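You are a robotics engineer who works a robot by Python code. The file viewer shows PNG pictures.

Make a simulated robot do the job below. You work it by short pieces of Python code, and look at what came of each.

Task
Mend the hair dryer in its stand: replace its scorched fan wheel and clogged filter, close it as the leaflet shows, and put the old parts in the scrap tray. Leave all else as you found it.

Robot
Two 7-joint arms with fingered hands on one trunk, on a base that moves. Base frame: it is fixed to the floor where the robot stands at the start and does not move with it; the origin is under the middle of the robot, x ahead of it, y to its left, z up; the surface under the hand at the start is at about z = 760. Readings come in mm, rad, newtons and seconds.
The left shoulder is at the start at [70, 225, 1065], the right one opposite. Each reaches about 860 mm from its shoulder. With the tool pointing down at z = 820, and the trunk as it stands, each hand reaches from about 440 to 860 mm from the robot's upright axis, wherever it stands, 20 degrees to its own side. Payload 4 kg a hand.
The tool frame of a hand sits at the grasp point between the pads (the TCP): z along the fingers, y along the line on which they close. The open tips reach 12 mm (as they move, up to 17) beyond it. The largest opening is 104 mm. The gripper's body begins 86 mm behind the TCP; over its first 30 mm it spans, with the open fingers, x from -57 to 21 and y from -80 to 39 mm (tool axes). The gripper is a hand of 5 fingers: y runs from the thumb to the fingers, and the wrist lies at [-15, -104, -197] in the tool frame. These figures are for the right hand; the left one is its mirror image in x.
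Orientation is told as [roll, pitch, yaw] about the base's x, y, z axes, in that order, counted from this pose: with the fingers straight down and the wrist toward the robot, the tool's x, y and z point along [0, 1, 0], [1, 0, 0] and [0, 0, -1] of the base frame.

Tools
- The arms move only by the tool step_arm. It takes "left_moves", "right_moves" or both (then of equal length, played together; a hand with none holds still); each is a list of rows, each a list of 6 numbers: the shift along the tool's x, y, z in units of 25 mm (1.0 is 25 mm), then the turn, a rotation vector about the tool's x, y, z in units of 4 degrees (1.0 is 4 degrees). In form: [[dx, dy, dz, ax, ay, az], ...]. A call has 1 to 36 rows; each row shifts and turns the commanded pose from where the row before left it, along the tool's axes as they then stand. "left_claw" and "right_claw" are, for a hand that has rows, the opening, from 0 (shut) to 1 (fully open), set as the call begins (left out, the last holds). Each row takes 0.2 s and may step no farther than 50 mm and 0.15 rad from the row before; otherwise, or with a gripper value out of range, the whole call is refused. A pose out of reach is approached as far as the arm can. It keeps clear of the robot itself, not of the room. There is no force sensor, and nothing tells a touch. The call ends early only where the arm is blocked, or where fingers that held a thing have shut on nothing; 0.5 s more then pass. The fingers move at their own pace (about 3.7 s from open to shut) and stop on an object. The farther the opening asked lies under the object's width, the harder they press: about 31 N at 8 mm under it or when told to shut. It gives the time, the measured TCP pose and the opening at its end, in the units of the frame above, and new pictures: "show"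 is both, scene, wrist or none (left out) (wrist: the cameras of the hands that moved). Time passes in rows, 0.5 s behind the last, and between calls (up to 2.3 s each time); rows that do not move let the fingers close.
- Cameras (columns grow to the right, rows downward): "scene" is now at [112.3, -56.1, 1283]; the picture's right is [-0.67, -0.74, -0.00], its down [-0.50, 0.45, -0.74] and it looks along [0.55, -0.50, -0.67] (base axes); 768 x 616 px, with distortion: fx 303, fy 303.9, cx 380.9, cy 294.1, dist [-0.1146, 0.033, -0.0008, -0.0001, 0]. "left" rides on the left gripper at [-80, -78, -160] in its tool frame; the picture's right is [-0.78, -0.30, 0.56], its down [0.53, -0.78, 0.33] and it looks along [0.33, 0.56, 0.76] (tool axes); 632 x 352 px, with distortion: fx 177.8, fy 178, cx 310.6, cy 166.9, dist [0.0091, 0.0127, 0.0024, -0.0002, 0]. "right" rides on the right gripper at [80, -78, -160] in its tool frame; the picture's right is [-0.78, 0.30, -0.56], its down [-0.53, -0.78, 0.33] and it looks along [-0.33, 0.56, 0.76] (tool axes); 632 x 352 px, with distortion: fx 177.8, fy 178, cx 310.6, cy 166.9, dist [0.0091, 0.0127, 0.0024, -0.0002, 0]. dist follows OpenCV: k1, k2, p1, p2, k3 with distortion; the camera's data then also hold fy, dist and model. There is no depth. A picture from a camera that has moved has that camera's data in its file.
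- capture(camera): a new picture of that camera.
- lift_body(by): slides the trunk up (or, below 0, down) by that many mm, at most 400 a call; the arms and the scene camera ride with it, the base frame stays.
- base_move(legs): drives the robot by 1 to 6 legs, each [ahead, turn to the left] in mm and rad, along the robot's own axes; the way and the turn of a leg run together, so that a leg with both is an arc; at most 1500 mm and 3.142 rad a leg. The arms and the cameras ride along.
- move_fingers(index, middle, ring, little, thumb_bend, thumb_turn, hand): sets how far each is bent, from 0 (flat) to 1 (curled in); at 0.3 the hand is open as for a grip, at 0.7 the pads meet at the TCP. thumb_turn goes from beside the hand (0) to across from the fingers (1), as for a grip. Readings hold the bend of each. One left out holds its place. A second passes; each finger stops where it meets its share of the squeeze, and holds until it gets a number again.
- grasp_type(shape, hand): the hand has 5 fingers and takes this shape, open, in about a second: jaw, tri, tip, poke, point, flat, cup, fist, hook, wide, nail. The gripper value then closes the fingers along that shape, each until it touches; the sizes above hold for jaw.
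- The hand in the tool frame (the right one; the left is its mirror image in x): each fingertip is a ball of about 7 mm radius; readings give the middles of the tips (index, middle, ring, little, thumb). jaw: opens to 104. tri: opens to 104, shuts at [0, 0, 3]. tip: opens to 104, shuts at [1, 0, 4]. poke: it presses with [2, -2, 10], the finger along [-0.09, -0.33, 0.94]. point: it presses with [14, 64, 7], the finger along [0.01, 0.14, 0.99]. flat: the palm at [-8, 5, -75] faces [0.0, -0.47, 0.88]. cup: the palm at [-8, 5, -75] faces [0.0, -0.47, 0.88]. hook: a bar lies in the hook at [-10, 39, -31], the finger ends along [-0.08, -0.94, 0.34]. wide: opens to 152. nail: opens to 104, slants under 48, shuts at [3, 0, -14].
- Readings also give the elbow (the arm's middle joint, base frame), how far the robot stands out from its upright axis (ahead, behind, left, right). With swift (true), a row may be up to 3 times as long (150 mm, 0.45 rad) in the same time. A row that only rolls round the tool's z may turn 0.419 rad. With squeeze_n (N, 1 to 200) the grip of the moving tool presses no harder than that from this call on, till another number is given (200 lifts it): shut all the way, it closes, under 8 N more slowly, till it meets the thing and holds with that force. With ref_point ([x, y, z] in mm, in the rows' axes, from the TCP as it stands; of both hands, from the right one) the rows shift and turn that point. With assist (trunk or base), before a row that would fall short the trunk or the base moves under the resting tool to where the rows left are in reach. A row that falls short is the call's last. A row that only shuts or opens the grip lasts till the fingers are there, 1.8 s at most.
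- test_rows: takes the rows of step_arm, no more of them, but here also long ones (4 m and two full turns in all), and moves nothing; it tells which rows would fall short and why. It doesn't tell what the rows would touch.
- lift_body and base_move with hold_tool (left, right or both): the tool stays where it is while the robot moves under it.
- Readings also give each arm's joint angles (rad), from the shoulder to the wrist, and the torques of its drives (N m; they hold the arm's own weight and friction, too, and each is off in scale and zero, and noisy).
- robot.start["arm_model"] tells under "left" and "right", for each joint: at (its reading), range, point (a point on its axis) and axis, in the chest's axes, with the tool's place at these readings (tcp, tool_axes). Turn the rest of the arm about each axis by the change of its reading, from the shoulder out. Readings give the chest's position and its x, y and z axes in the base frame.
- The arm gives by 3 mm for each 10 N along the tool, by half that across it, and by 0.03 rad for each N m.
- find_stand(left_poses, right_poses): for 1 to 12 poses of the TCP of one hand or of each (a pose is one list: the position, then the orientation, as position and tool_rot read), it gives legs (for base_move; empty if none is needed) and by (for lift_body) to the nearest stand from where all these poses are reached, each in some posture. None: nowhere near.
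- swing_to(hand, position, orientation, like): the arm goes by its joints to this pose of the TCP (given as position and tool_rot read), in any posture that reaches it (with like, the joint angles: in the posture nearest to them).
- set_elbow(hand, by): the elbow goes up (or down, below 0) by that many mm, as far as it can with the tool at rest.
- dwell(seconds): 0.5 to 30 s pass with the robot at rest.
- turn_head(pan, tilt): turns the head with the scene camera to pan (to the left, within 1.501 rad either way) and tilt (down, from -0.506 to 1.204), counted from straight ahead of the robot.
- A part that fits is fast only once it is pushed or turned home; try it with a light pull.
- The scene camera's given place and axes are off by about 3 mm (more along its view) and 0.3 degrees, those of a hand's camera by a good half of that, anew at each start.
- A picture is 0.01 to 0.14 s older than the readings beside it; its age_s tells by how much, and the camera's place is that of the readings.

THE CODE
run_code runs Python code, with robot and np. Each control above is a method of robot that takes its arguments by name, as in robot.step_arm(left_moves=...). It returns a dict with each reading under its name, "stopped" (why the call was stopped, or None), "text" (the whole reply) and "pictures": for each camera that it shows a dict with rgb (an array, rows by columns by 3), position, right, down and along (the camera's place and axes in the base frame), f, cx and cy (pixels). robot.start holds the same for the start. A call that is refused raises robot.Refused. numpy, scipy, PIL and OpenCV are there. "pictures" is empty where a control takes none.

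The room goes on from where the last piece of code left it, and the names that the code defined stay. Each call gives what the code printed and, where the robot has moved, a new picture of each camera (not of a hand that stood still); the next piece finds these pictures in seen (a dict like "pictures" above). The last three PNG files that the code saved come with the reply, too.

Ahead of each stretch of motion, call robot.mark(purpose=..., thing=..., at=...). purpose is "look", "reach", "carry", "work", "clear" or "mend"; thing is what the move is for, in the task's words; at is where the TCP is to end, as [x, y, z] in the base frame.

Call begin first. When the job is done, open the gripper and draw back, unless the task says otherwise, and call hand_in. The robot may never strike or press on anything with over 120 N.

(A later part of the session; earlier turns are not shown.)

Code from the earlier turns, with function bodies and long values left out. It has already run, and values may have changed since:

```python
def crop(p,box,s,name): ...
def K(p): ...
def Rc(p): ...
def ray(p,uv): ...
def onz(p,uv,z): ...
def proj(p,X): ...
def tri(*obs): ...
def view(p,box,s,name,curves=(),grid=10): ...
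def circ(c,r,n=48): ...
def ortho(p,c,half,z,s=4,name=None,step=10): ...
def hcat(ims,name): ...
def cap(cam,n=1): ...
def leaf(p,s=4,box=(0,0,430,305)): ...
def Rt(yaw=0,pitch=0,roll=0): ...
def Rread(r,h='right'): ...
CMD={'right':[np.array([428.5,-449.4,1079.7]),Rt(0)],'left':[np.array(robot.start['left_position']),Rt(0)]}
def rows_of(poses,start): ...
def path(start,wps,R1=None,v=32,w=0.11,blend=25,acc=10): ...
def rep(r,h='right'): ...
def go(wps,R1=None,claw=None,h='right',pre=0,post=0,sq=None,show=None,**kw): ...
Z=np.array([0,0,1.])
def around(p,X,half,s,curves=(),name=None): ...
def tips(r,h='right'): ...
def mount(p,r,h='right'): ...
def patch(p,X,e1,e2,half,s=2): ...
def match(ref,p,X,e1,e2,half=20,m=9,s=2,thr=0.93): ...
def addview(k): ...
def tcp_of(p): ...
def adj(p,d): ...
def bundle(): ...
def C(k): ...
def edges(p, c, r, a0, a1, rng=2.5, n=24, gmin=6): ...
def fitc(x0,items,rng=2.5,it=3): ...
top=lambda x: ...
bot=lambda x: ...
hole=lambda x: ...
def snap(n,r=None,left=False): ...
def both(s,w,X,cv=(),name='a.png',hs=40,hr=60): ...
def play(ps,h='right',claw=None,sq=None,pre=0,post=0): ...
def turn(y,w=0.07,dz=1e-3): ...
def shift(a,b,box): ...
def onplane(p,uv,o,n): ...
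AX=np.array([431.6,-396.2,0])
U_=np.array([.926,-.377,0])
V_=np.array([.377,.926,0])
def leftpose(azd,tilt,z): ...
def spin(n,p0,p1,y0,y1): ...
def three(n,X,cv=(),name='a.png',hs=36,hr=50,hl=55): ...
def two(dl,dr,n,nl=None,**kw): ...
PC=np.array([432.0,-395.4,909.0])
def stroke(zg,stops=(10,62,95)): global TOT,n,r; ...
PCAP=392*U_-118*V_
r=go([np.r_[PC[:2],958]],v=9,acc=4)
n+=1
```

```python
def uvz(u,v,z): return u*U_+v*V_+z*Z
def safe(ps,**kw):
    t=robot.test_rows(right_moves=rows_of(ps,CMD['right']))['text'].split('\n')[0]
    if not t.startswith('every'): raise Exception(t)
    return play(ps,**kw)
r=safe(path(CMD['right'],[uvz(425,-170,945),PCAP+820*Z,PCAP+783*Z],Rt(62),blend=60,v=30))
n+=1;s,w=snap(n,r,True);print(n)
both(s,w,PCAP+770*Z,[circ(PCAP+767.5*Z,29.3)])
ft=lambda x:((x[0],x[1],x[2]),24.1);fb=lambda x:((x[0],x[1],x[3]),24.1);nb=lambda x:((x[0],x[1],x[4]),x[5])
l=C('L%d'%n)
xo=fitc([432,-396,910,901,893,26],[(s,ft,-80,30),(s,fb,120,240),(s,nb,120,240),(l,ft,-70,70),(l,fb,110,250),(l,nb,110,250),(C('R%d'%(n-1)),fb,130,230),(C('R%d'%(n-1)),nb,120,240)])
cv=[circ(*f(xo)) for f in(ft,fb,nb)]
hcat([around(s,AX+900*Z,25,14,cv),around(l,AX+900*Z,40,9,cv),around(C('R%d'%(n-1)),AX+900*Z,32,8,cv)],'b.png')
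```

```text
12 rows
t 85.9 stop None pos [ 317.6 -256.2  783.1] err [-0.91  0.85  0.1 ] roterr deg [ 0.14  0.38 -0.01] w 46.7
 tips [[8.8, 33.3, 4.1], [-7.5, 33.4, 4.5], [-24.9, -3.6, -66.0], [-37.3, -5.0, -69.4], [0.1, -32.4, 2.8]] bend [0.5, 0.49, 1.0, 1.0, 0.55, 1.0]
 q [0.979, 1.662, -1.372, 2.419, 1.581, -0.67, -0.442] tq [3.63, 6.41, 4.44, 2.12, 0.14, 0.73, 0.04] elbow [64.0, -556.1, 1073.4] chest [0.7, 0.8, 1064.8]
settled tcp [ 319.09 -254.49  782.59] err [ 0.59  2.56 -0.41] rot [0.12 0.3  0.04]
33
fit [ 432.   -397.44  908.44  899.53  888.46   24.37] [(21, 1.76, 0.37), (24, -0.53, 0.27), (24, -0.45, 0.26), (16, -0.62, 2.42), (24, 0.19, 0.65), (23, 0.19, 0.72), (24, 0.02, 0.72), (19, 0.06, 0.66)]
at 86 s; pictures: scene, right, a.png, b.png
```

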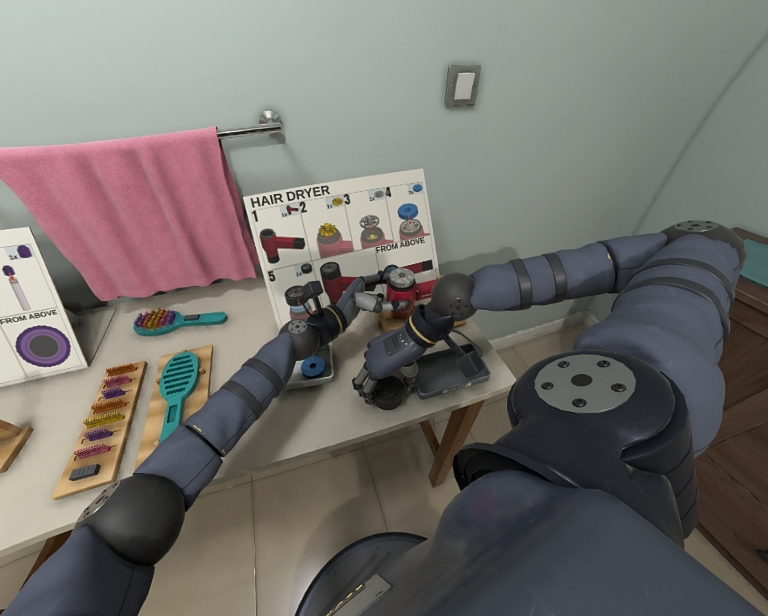

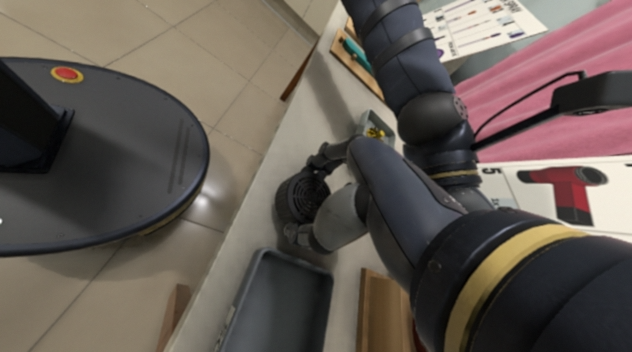

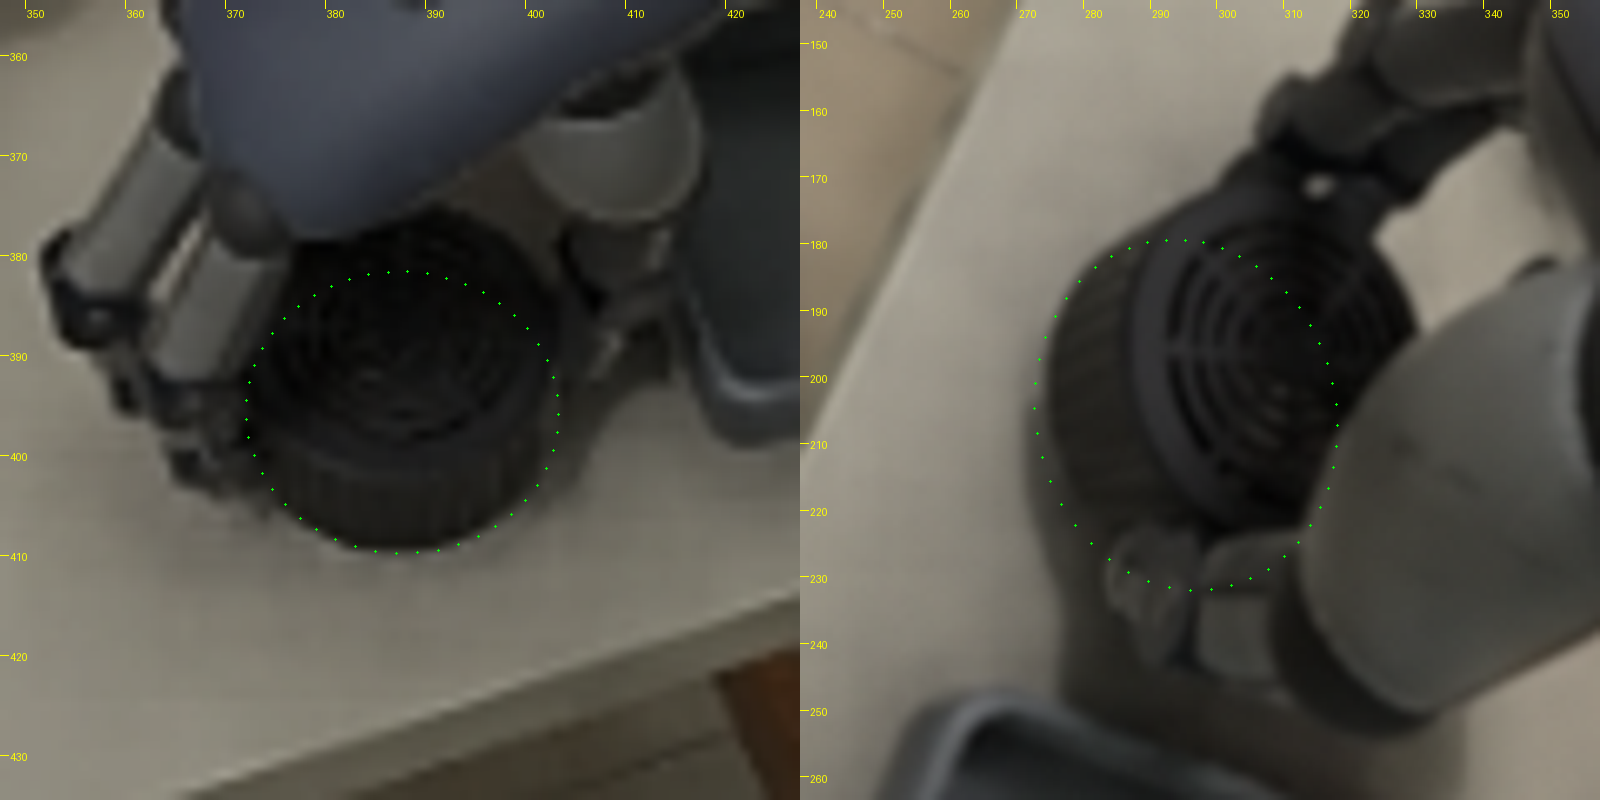

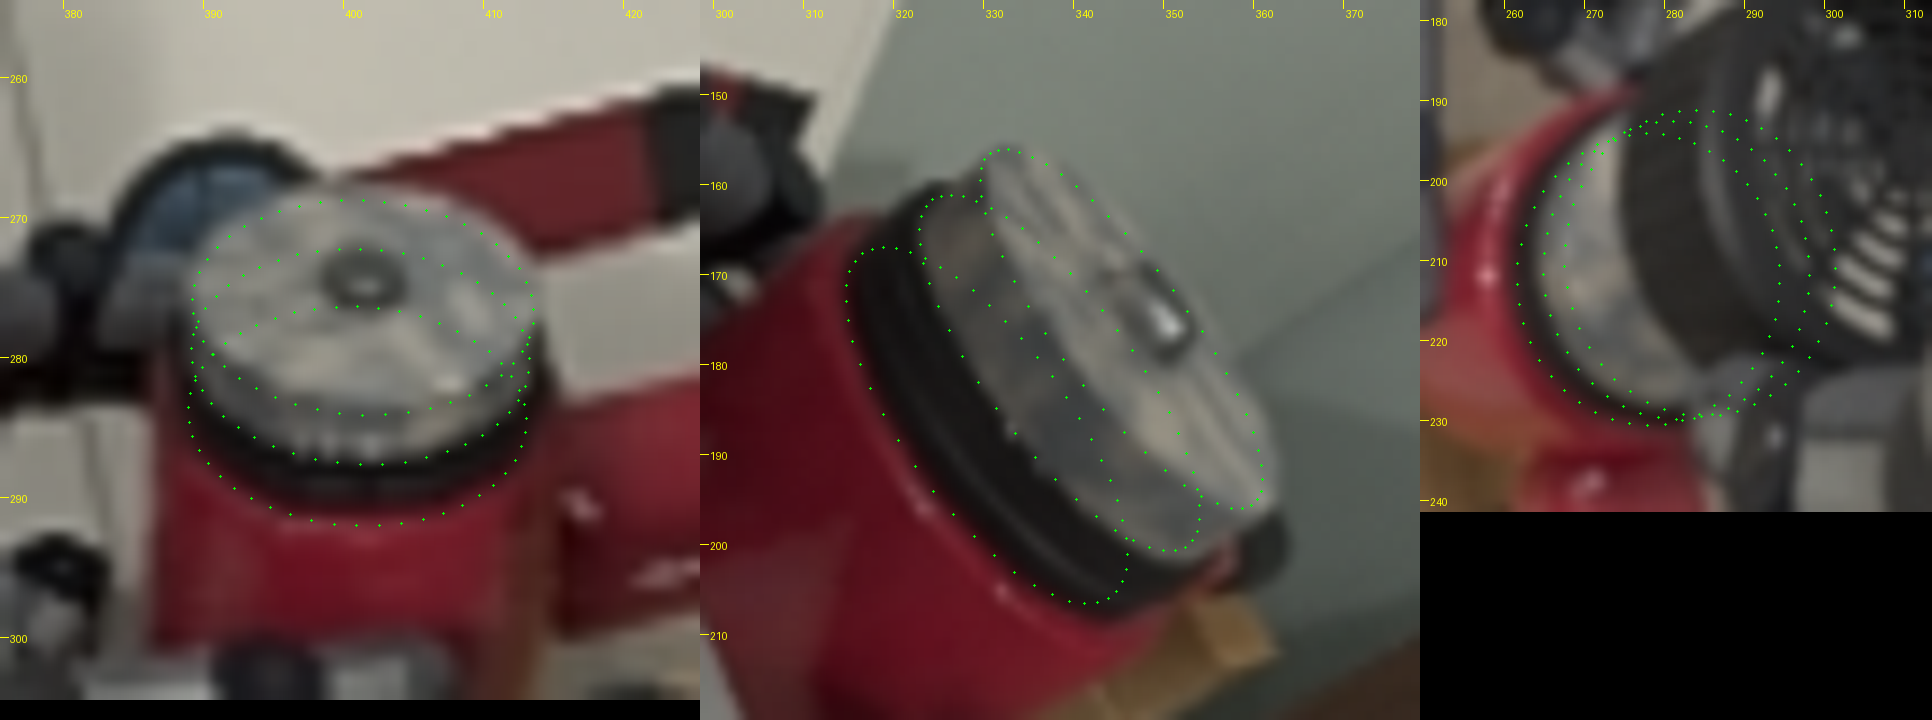

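```python
r=go([PCAP+774.5*Z],v=3,acc=3)
n+=1;s,w=snap(n,r);print(n);both(s,w,PCAP+770*Z,[circ(PCAP+760*Z,29.3)])
print(shift('R33','R34',(285,180,320,215)))
```

```text
3 rows
t 86.8 stop None pos [ 316.3 -255.9  775.3] err [-2.21  1.15  0.8 ] roterr deg [ 0.19  0.23 -0.01] w 46.8
 tips [[8.8, 33.3, 4.1], [-7.5, 33.4, 4.5], [-24.9, -3.6, -66.0], [-37.3, -5.0, -69.4], [0.1, -32.4, 2.8]] bend [0.5, 0.49, 1.0, 1.0, 0.55, 1.0]
 q [0.963, 1.653, -1.384, 2.412, 1.557, -0.649, -0.438] tq [2.7, 5.9, 3.87, 2.34, 0.13, 0.6, 0.07] elbow [63.3, -557.6, 1072.5] chest [0.6, 0.8, 1064.9]
settled tcp [ 318.19 -255.59  775.29] err [-0.32  1.46  0.79] rot [0.17 0.21 0.13]
34
[-0.21  0.1 ]
at 87 s; pictures: scene, right, a.png
```

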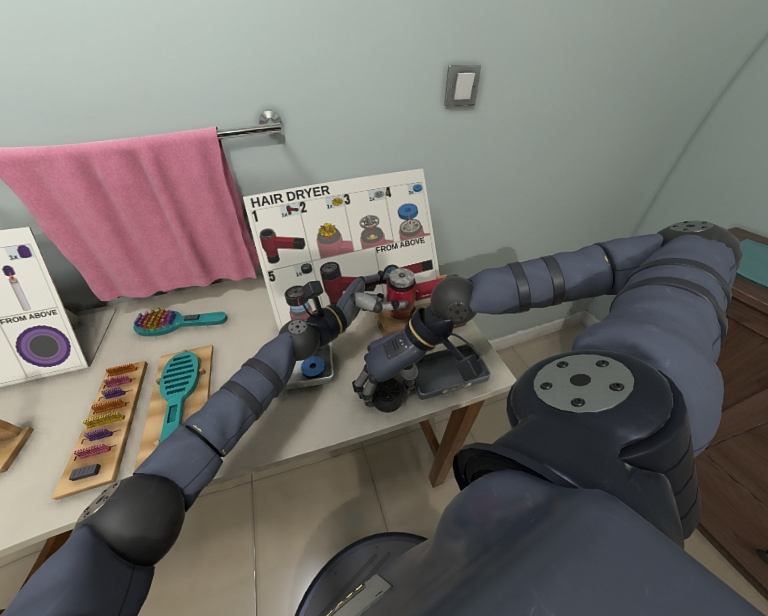

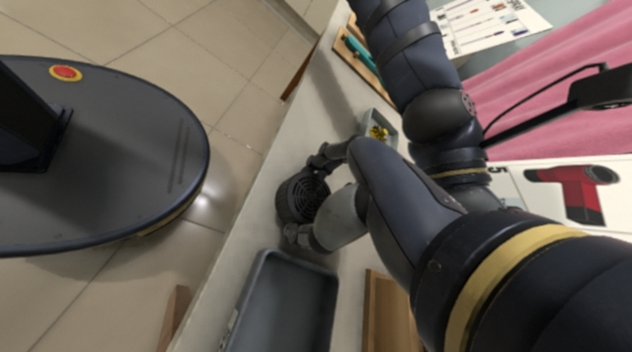

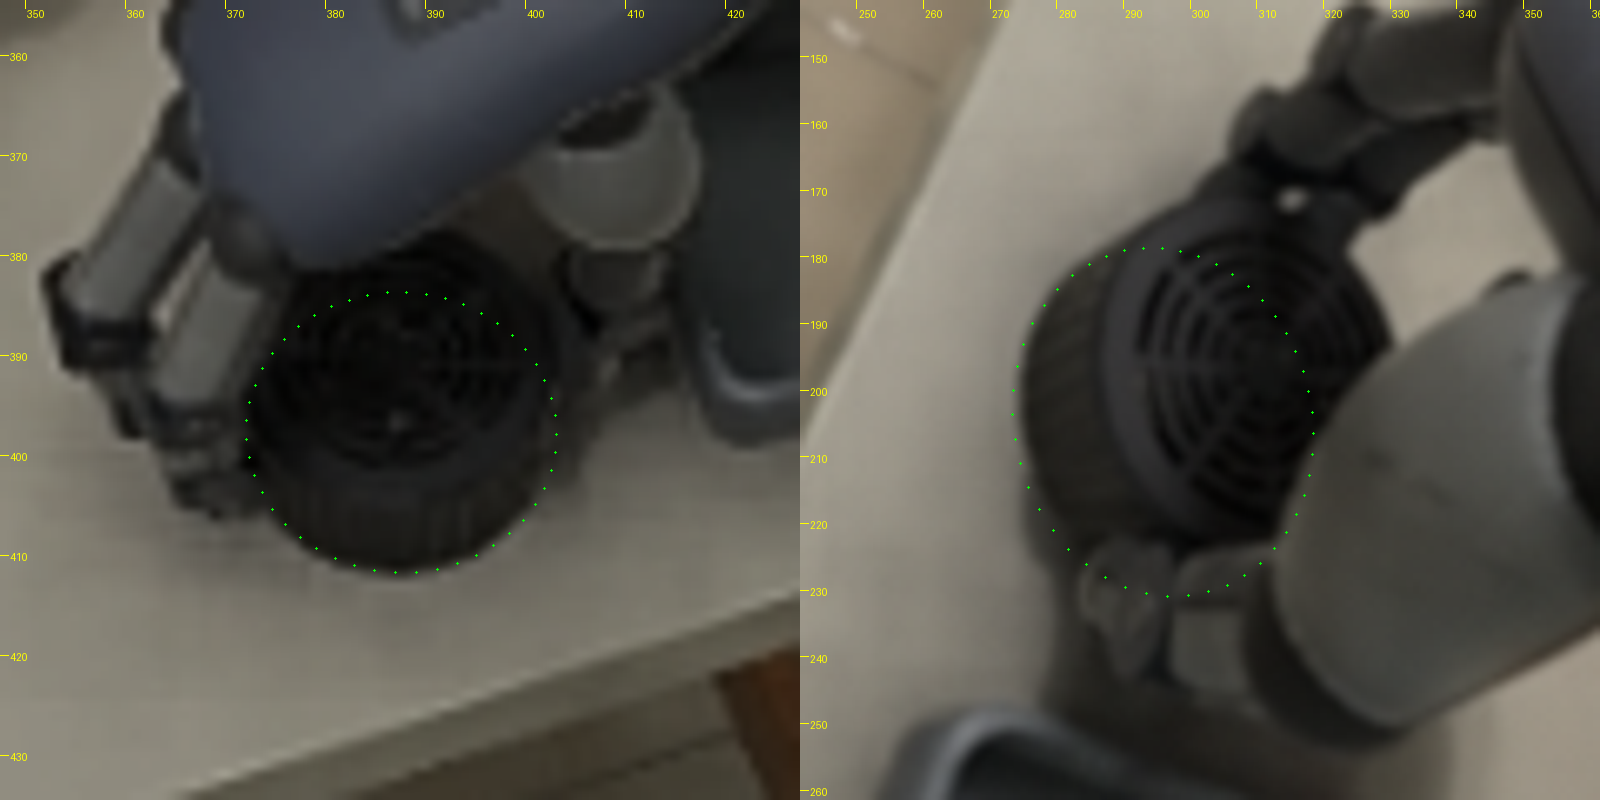

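```python
robot.mark(purpose='clear',thing='end cap of the hair dryer',at=[float(PCAP[0]),float(PCAP[1]),810])
r=go([PCAP+773.5*Z],claw=0.64,post=3)
robot.mark(purpose='reach',thing='clogged filter',at=[432,-396,911])
AX=np.array([431.8,-396.6,0])
r=safe(path(CMD['right'],[PCAP+822*Z,uvz(425,-185,945),AX+936*Z],Rt(45),blend=40,v=32),claw=0.62)
n+=1;s,w=snap(n,r,True);print(n);l=C('L%d'%n)
xo=fitc([432,-396,911,901,893,26],[(s,ft,-60,30),(s,ft,120,240),(l,ft,-70,70),(l,ft,110,250),(w,ft,-30,90),(w,ft,120,240),(s,fb,120,240),(l,fb,110,250),(w,fb,120,240)],rng=2)
three(n,AX+912*Z,[circ(*ft(xo)),circ(*fb(xo)),tips(r)])
```

```text
4 rows
t 88.7 stop None pos [ 317.1 -257.2  774.2] err [-1.41 -0.15  0.7 ] roterr deg [ 0.14  0.38 -0.01] w 68.3
 tips [[8.8, 39.5, 3.9], [-7.0, 40.9, 5.1], [-24.9, -7.2, -55.1], [-35.7, -8.8, -62.1], [-0.4, -41.9, 2.7]] bend [0.44, 0.44, 0.95, 0.96, 0.44, 0.99]
 q [0.96, 1.648, -1.388, 2.409, 1.552, -0.648, -0.436] tq [3.86, 6.02, 4.3, 2.28, 0.21, 0.56, 0.07] elbow [68.6, -553.5, 1071.3] chest [0.7, 0.8, 1064.8]
12 rows
t 91.6 stop None pos [ 430.7 -394.4  936.4] err [-1.1  2.2  0.4] roterr deg [0.24 0.   0.26] w 65.5
 tips [[8.7, 38.9, 3.6], [-7.5, 38.3, 4.1], [-25.0, -6.8, -54.8], [-35.7, -8.8, -62.1], [-0.2, -39.9, 2.7]] bend [0.45, 0.45, 0.95, 0.96, 0.45, 0.99]
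 q [1.197, 1.627, -0.995, 1.925, 1.969, -1.18, -0.508] tq [6.3, 5.3, 6.31, -0.18, 0.23, 0.65, 0.12] elbow [72.4, -555.8, 1075.3] chest [0.6, -0.6, 1063.7]
settled tcp [ 432.02 -394.24  936.11] err [0.22 2.36 0.11] rot [0.35 0.14 0.19]
35
fit [ 432.41 -395.42  909.98  900.47  893.     26.  ] [(18, 1.71, 0.42), (18, -1.1, 0.74), (24, -1.05, 2.62), (23, 0.18, 0.98), (23, 0.64, 0.33), (22, 0.06, 0.5), (24, -0.67, 0.36), (23, 0.21, 0.68), (21, 0.21, 0.27)]
at 92 s; pictures: scene, right, a.png
```

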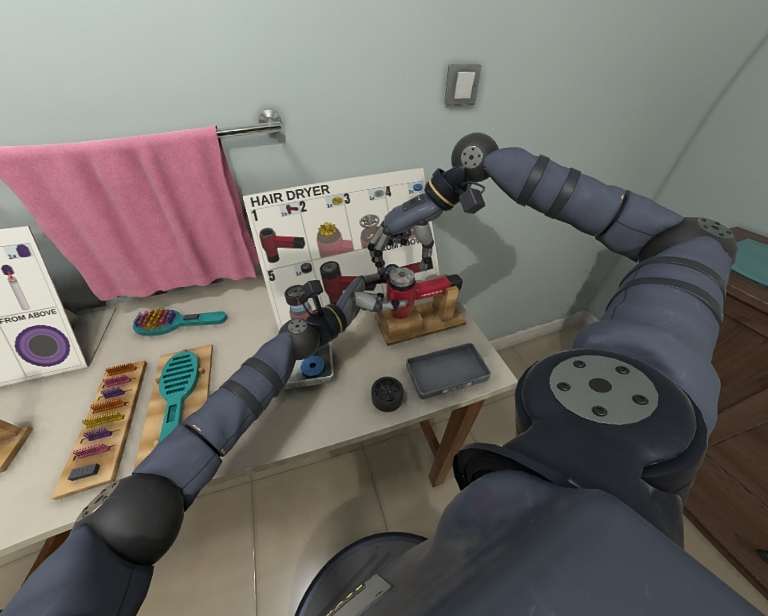

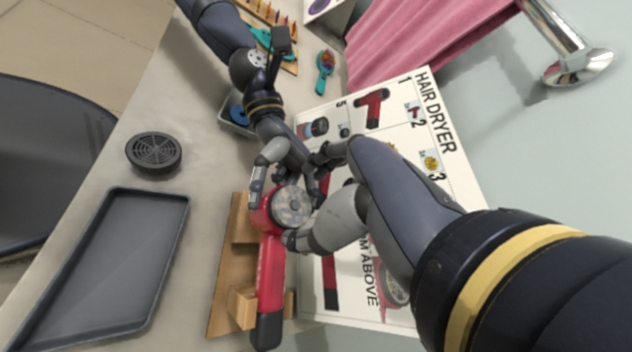

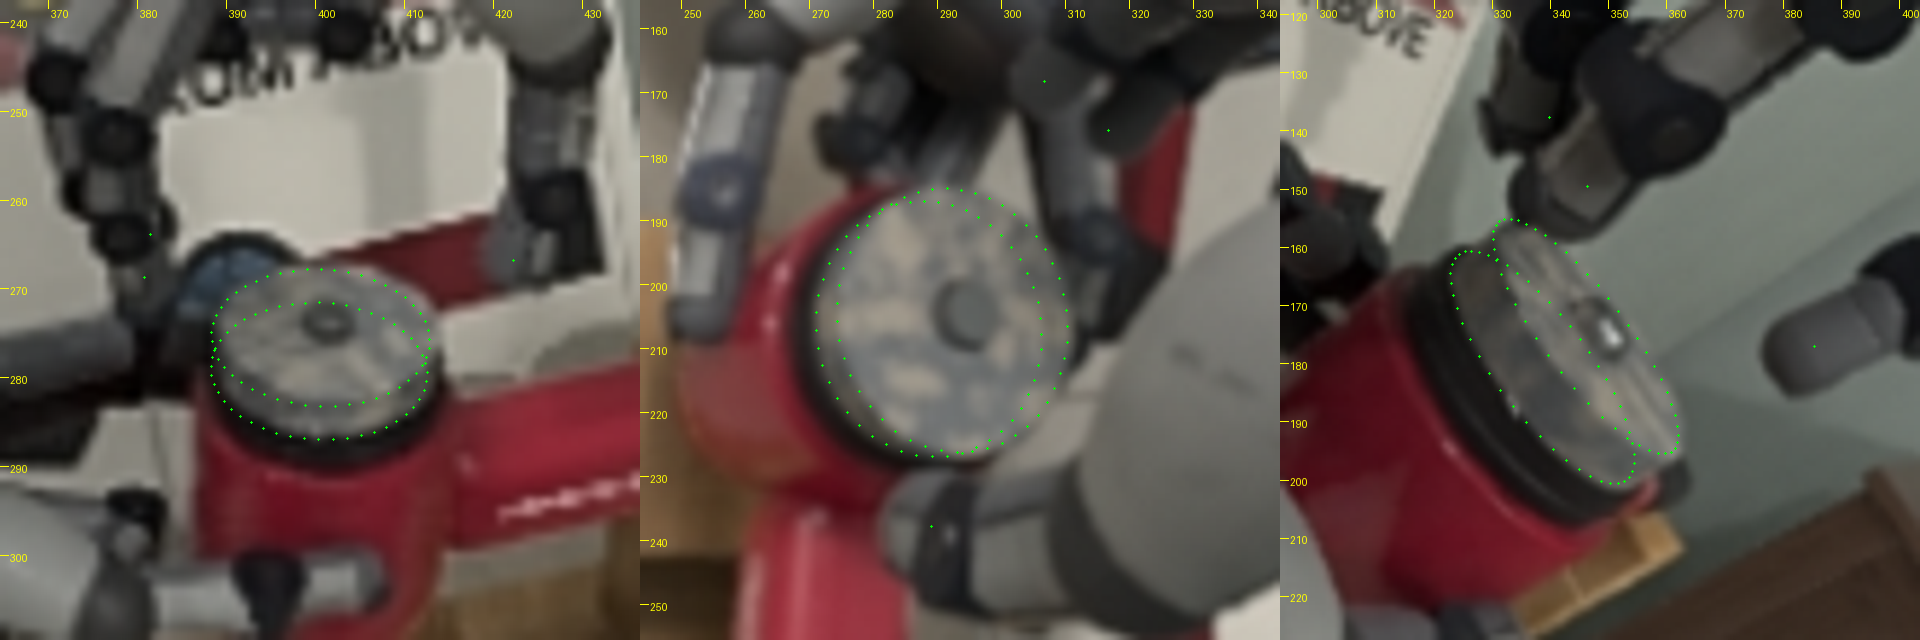

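```python
AX=np.array([432.4,-396.8,0])
r=go([AX+911.5*Z],v=10,acc=6,claw=0.58)
r=go(None,claw=0.25,post=1,sq=9)
n+=1;s,w=snap(n,r,True);print(n);three(n,AX+912*Z,[tips(r)])
```

```text
4 rows
t 92.8 stop None pos [ 432.2 -396.6  911. ] err [-0.2  0.2 -0.5] roterr deg [ 0.2  -0.04  0.26] w 61.0
 tips [[8.8, 37.2, 3.8], [-8.1, 36.9, 3.2], [-25.0, -6.8, -54.8], [-36.5, -8.5, -61.0], [0.1, -38.6, 2.2]] bend [0.47, 0.47, 0.95, 0.96, 0.46, 1.0]
 q [1.154, 1.639, -1.037, 1.936, 1.96, -1.103, -0.543] tq [6.11, 4.94, 6.38, -0.49, 0.31, 0.62, 0.04] elbow [67.8, -557.6, 1077.3] chest [0.6, -0.6, 1063.7]
1 rows
t 93.9 stop None pos [ 432.2 -396.8  911.4] err [-0.2  0.  -0.1] roterr deg [ 0.2  -0.04  0.26] w 42.5
 tips [[8.3, 28.0, 4.2], [-9.0, 26.7, 3.7], [-24.7, -7.5, -58.2], [-36.1, -7.5, -64.8], [0.1, -29.1, 3.9]] bend [0.54, 0.55, 0.98, 0.99, 0.53, 1.0]
 q [1.154, 1.639, -1.037, 1.934, 1.96, -1.103, -0.543] tq [5.31, 5.12, 6.39, -0.11, 0.34, 0.58, 0.1] elbow [67.8, -557.6, 1077.3] chest [0.5, -0.6, 1063.7]
settled tcp [ 432.48 -396.13  910.82] err [ 0.08  0.67 -0.68] rot [0.2  0.09 0.29]
36
at 94 s; pictures: scene, right, a.png
```

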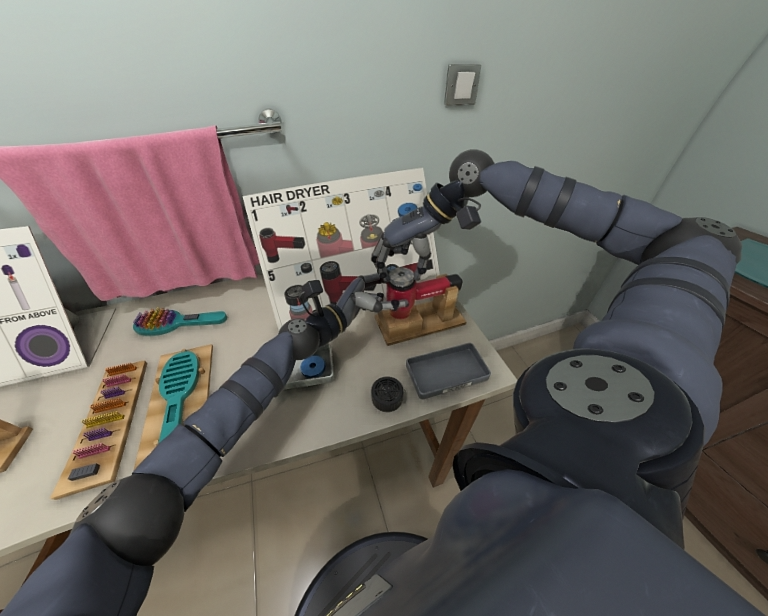

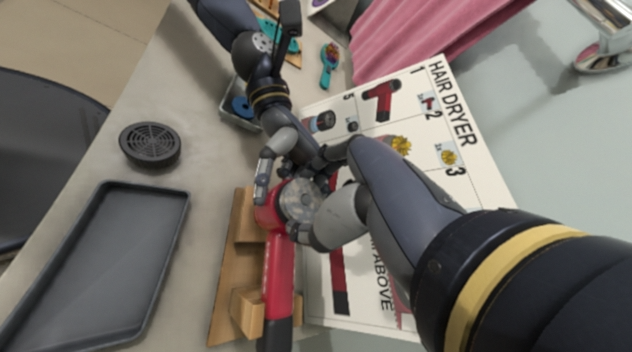

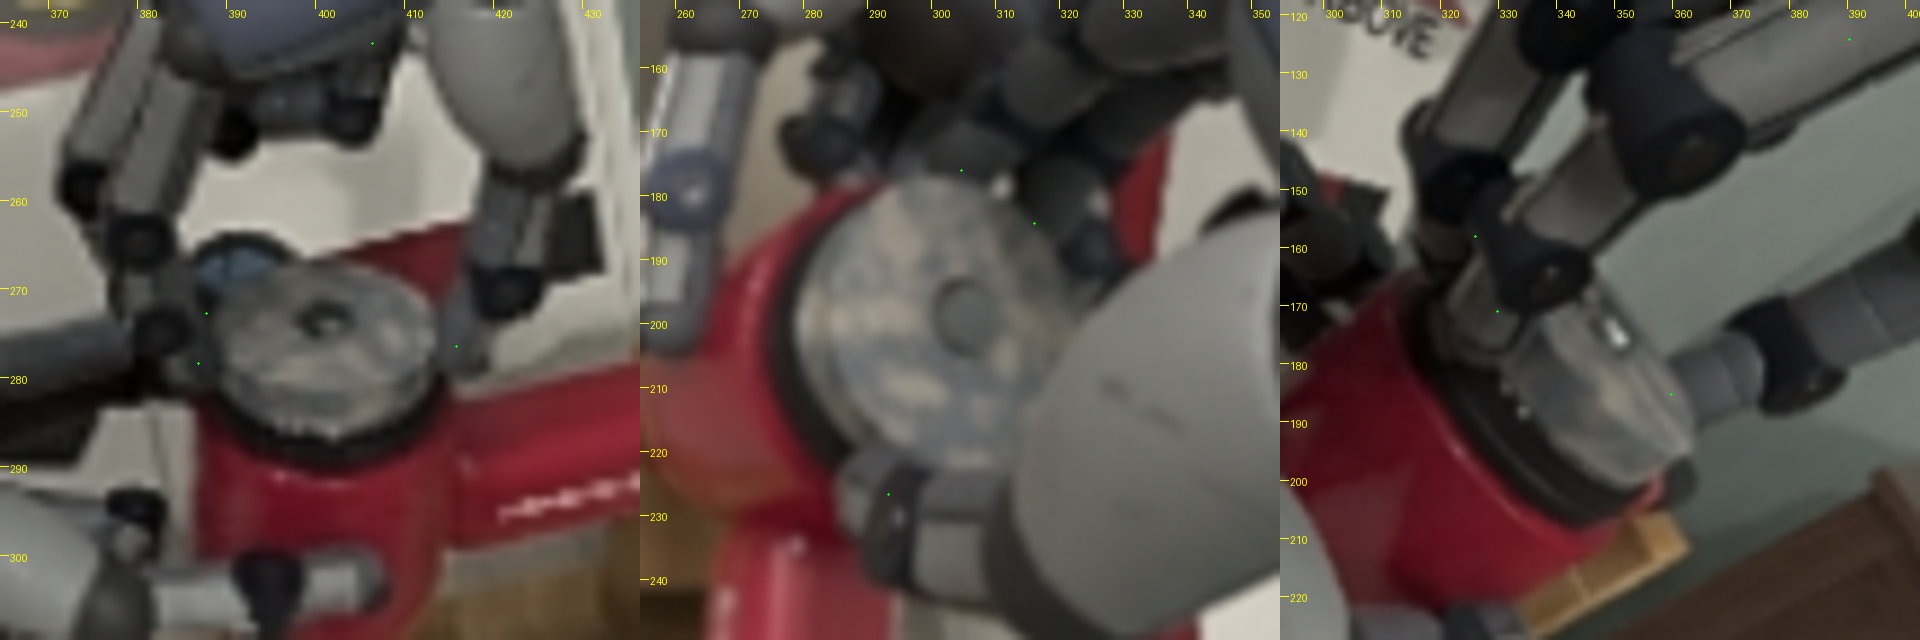

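```python
SC=[onz(C('S1'),uv,780) for uv in [(406,359.5),(471,343),(490,373),(420,394)]];print([(round(x@U_),round(x@V_)) for x in SC])
sc=np.mean(SC,0);sc[2]=0;sl=(SC[0]+SC[3]-SC[1]-SC[2]);sl/=np.linalg.norm(sl);print(sc,sl)
PF=sc-22*sl
robot.mark(purpose='carry',thing='clogged filter',at=[float(PF[0]),float(PF[1]),775])
r=go([AX+937*Z],v=5,acc=2.5)
n+=1;s,w=snap(n,r,True);print(n);three(n,AX+915*Z,[])
```

```text
[(447, -178), (437, -324), (359, -319), (367, -172)]
[ 279.12 -381.66    0.  ] [0.43 0.9  0.  ]
7 rows
t 95.7 stop None pos [ 433.  -395.3  937.1] err [0.6 1.5 0.1] roterr deg [ 0.28 -0.12  0.26] w 41.3
 tips [[9.7, 26.9, 3.8], [-8.0, 27.0, 3.2], [-25.0, -4.1, -66.7], [-37.0, -5.3, -70.7], [-0.2, -30.4, 3.0]] bend [0.54, 0.55, 1.0, 1.0, 0.54, 1.0]
 q [1.189, 1.623, -0.983, 1.92, 1.967, -1.182, -0.508] tq [6.36, 5.2, 6.49, -0.52, 0.39, 0.51, -0.02] elbow [72.0, -553.5, 1073.3] chest [0.6, -0.5, 1063.7]
settled tcp [ 433.79 -394.45  938.1 ] err [1.39 2.35 1.1 ] rot [0.28 0.05 0.12]
37
at 96 s; pictures: scene, right, a.png
```

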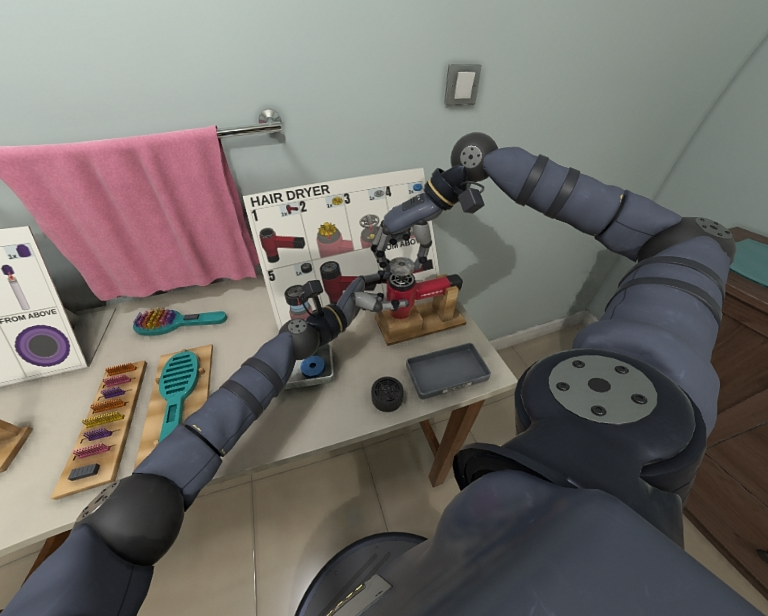

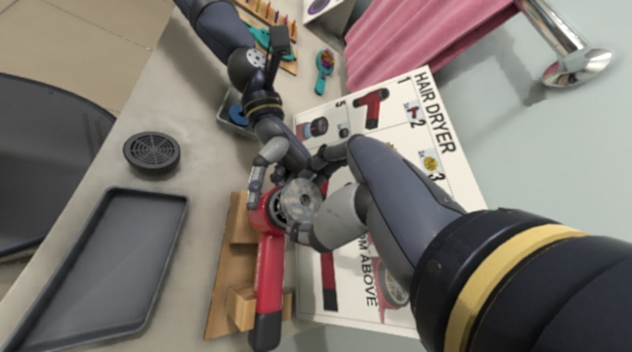

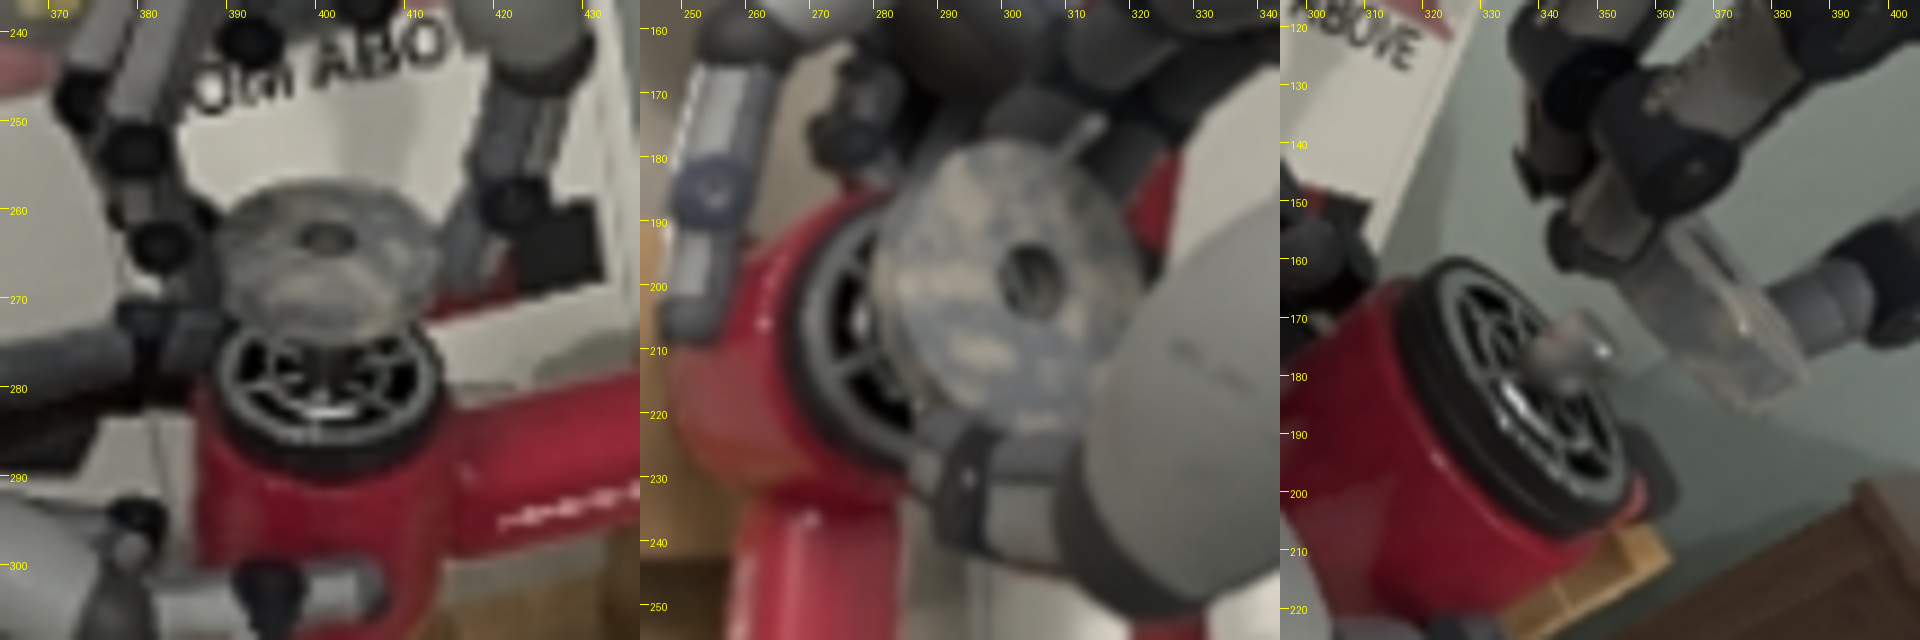

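```python
PF=sc-17*sl
r=safe(path(CMD['right'],[PF+45*U_+935*Z,PF+815*Z,PF+781*Z],Rt(64),blend=50,v=32,acc=8)+[(PF+z*Z,Rt(64)) for z in(777,774.5)])
n+=1;s,w=snap(n,r,True);print(n);both(s,w,PF+770*Z,[])
```

```text
14 rows
t 98.7 stop None pos [ 271.2 -394.8  777. ] err [-0.55  2.18  2.5 ] roterr deg [ 0.2   0.03 -0.12] w 41.3
 tips [[9.7, 26.9, 3.8], [-8.0, 27.0, 3.2], [-25.0, -4.1, -66.7], [-37.0, -5.3, -70.7], [-0.2, -30.4, 3.0]] bend [0.54, 0.55, 1.0, 1.0, 0.54, 1.0]
 q [1.203, 1.991, -1.658, 2.175, 2.149, -0.838, -1.312] tq [-1.53, 3.85, 3.55, 0.58, 0.04, 0.22, 0.0] elbow [-40.6, -533.0, 1104.7] chest [0.3, -0.3, 1064.0]
settled tcp [ 271.71 -394.42  776.39] err [-0.04  2.56  1.89] rot [ 0.27  0.04 -0.18]
38
at 99 s; pictures: scene, right, a.png
```

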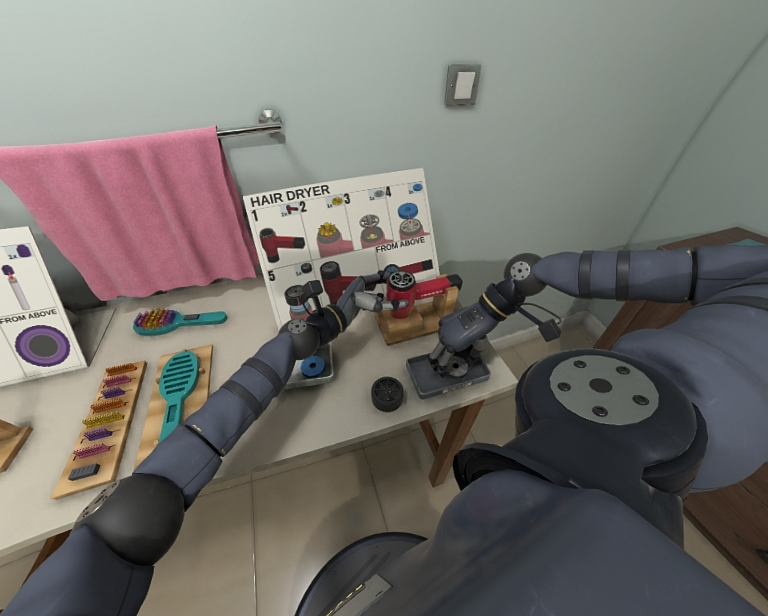

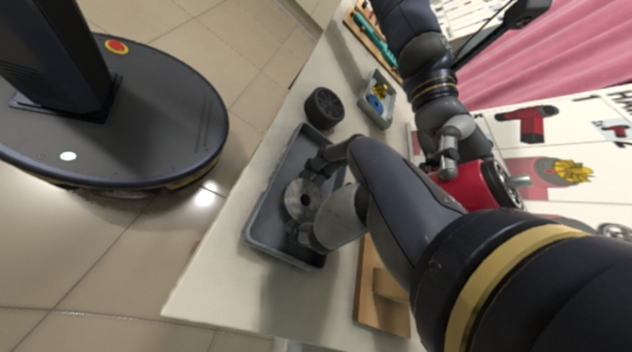

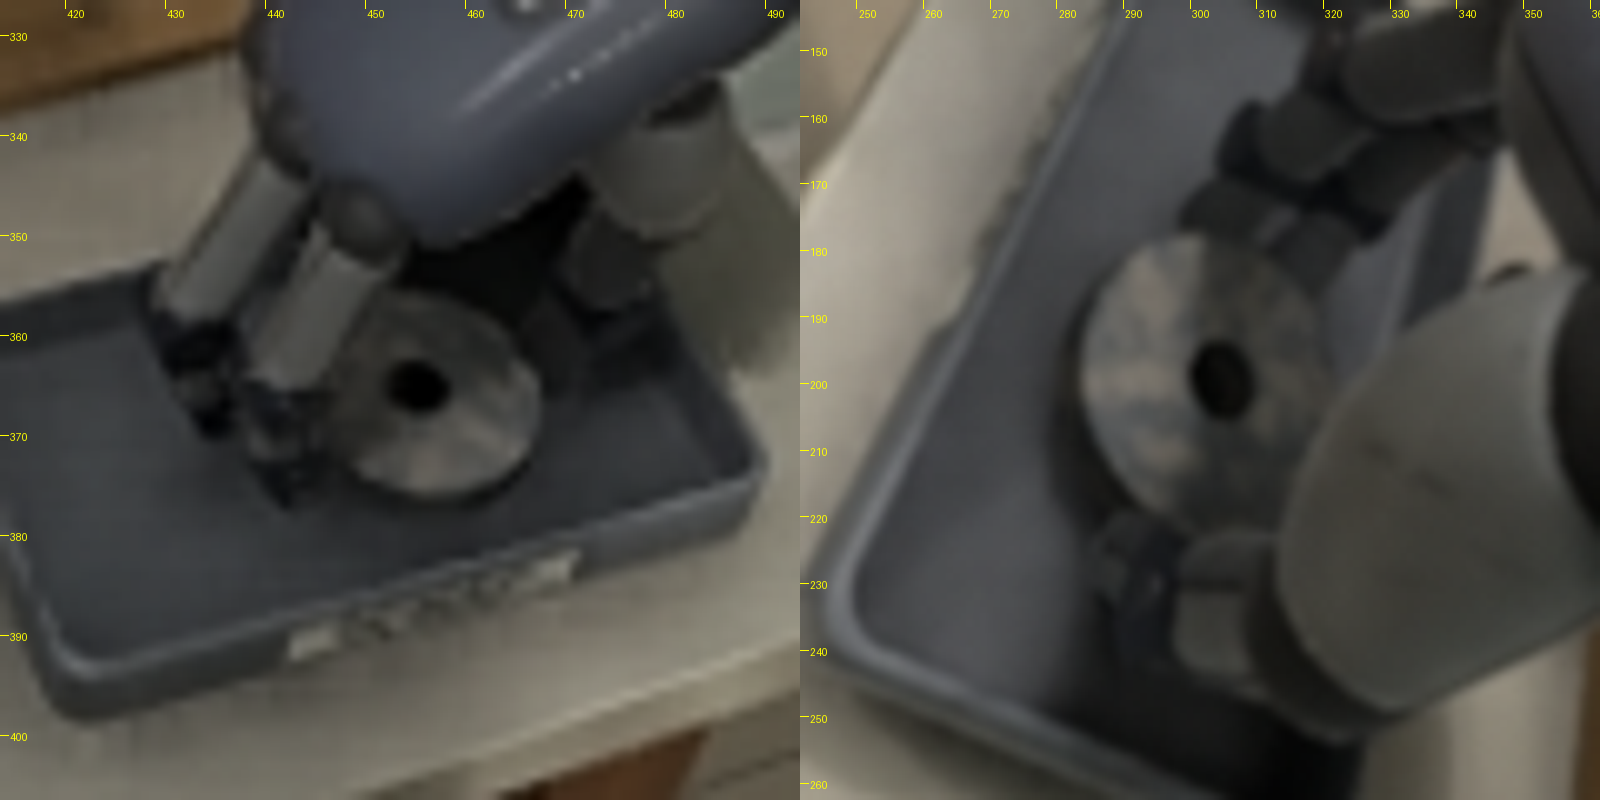

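```python
robot.mark(purpose='clear',thing='clogged filter',at=[float(PF[0]),float(PF[1]),830])
ps=[(PF+777*Z,Rt(64))]*3;ps+=path(ps[-1],[PF+830*Z],v=20,acc=7)
r=play(ps,claw=0.56)
robot.mark(purpose='reach',thing='guard over the fan wheel',at=[432,-396,913])
r=robot.grasp_type(shape='tip',hand='right');rep(r)
r=safe(path(CMD['right'],[PF+45*U_+940*Z,AX+938*Z],Rt(45),blend=50,v=28),claw=0.24,sq=30)
n+=1;s,w=snap(n,r,True);print(n);three(n,AX+915*Z,[tips(r)])
```

```text
8 rows
t 100.6 stop None pos [ 271.3 -395.1  829.9] err [-0.45  1.88 -0.1 ] roterr deg [ 0.2   0.03 -0.12] w 57.7
 tips [[8.8, 36.2, 3.8], [-8.2, 35.9, 4.3], [-25.4, -7.3, -56.1], [-36.4, -8.4, -62.6], [0.0, -37.5, 2.9]] bend [0.47, 0.48, 0.95, 0.96, 0.48, 1.0]
 q [1.26, 2.058, -1.513, 2.215, 2.183, -0.995, -1.215] tq [-0.01, 3.64, 4.76, 0.57, 0.61, 0.15, 0.03] elbow [-59.2, -526.0, 1105.7] chest [0.5, -0.5, 1063.8]
t 101.5 stop None pos [ 271.6 -395.1  830.1] err [-0.15  1.88  0.1 ] roterr deg [ 0.26  0.13 -0.11] w 103.3
 tips [[-0.6, 58.7, 2.1], [-8.8, -4.3, -42.3], [-25.4, -7.3, -56.1], [-36.4, -8.4, -62.6], [0.0, -59.7, 1.3]] bend [0.3, 0.9, 0.95, 0.96, 0.33, 0.98]
 q [1.26, 2.056, -1.515, 2.215, 2.183, -0.995, -1.215] tq [-0.45, 3.85, 4.98, 0.09, 0.55, 0.24, 0.05] elbow [-57.6, -525.9, 1107.6] chest [0.5, -0.6, 1063.8]
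10 rows
t 104.0 stop None pos [ 432.3 -394.8  936.6] err [-0.1  2.  -1.4] roterr deg [0.08 0.24 0.32] w 24.3
 tips [[1.2, 19.3, 4.4], [-9.4, -4.3, -46.9], [-25.4, -7.3, -56.1], [-36.4, -8.4, -62.6], [0.5, -20.7, 3.4]] bend [0.6, 0.93, 0.95, 0.96, 0.61, 1.0]
 q [1.203, 1.616, -0.991, 1.916, 1.963, -1.194, -0.504] tq [5.66, 4.62, 6.56, -0.37, 0.27, 0.69, 0.0] elbow [75.2, -554.5, 1075.4] chest [0.7, -0.6, 1063.8]
settled tcp [ 433.27 -395.19  938.62] err [0.87 1.61 0.62] rot [0.13 0.34 0.31]
39
at 104 s; pictures: scene, right, a.png
```

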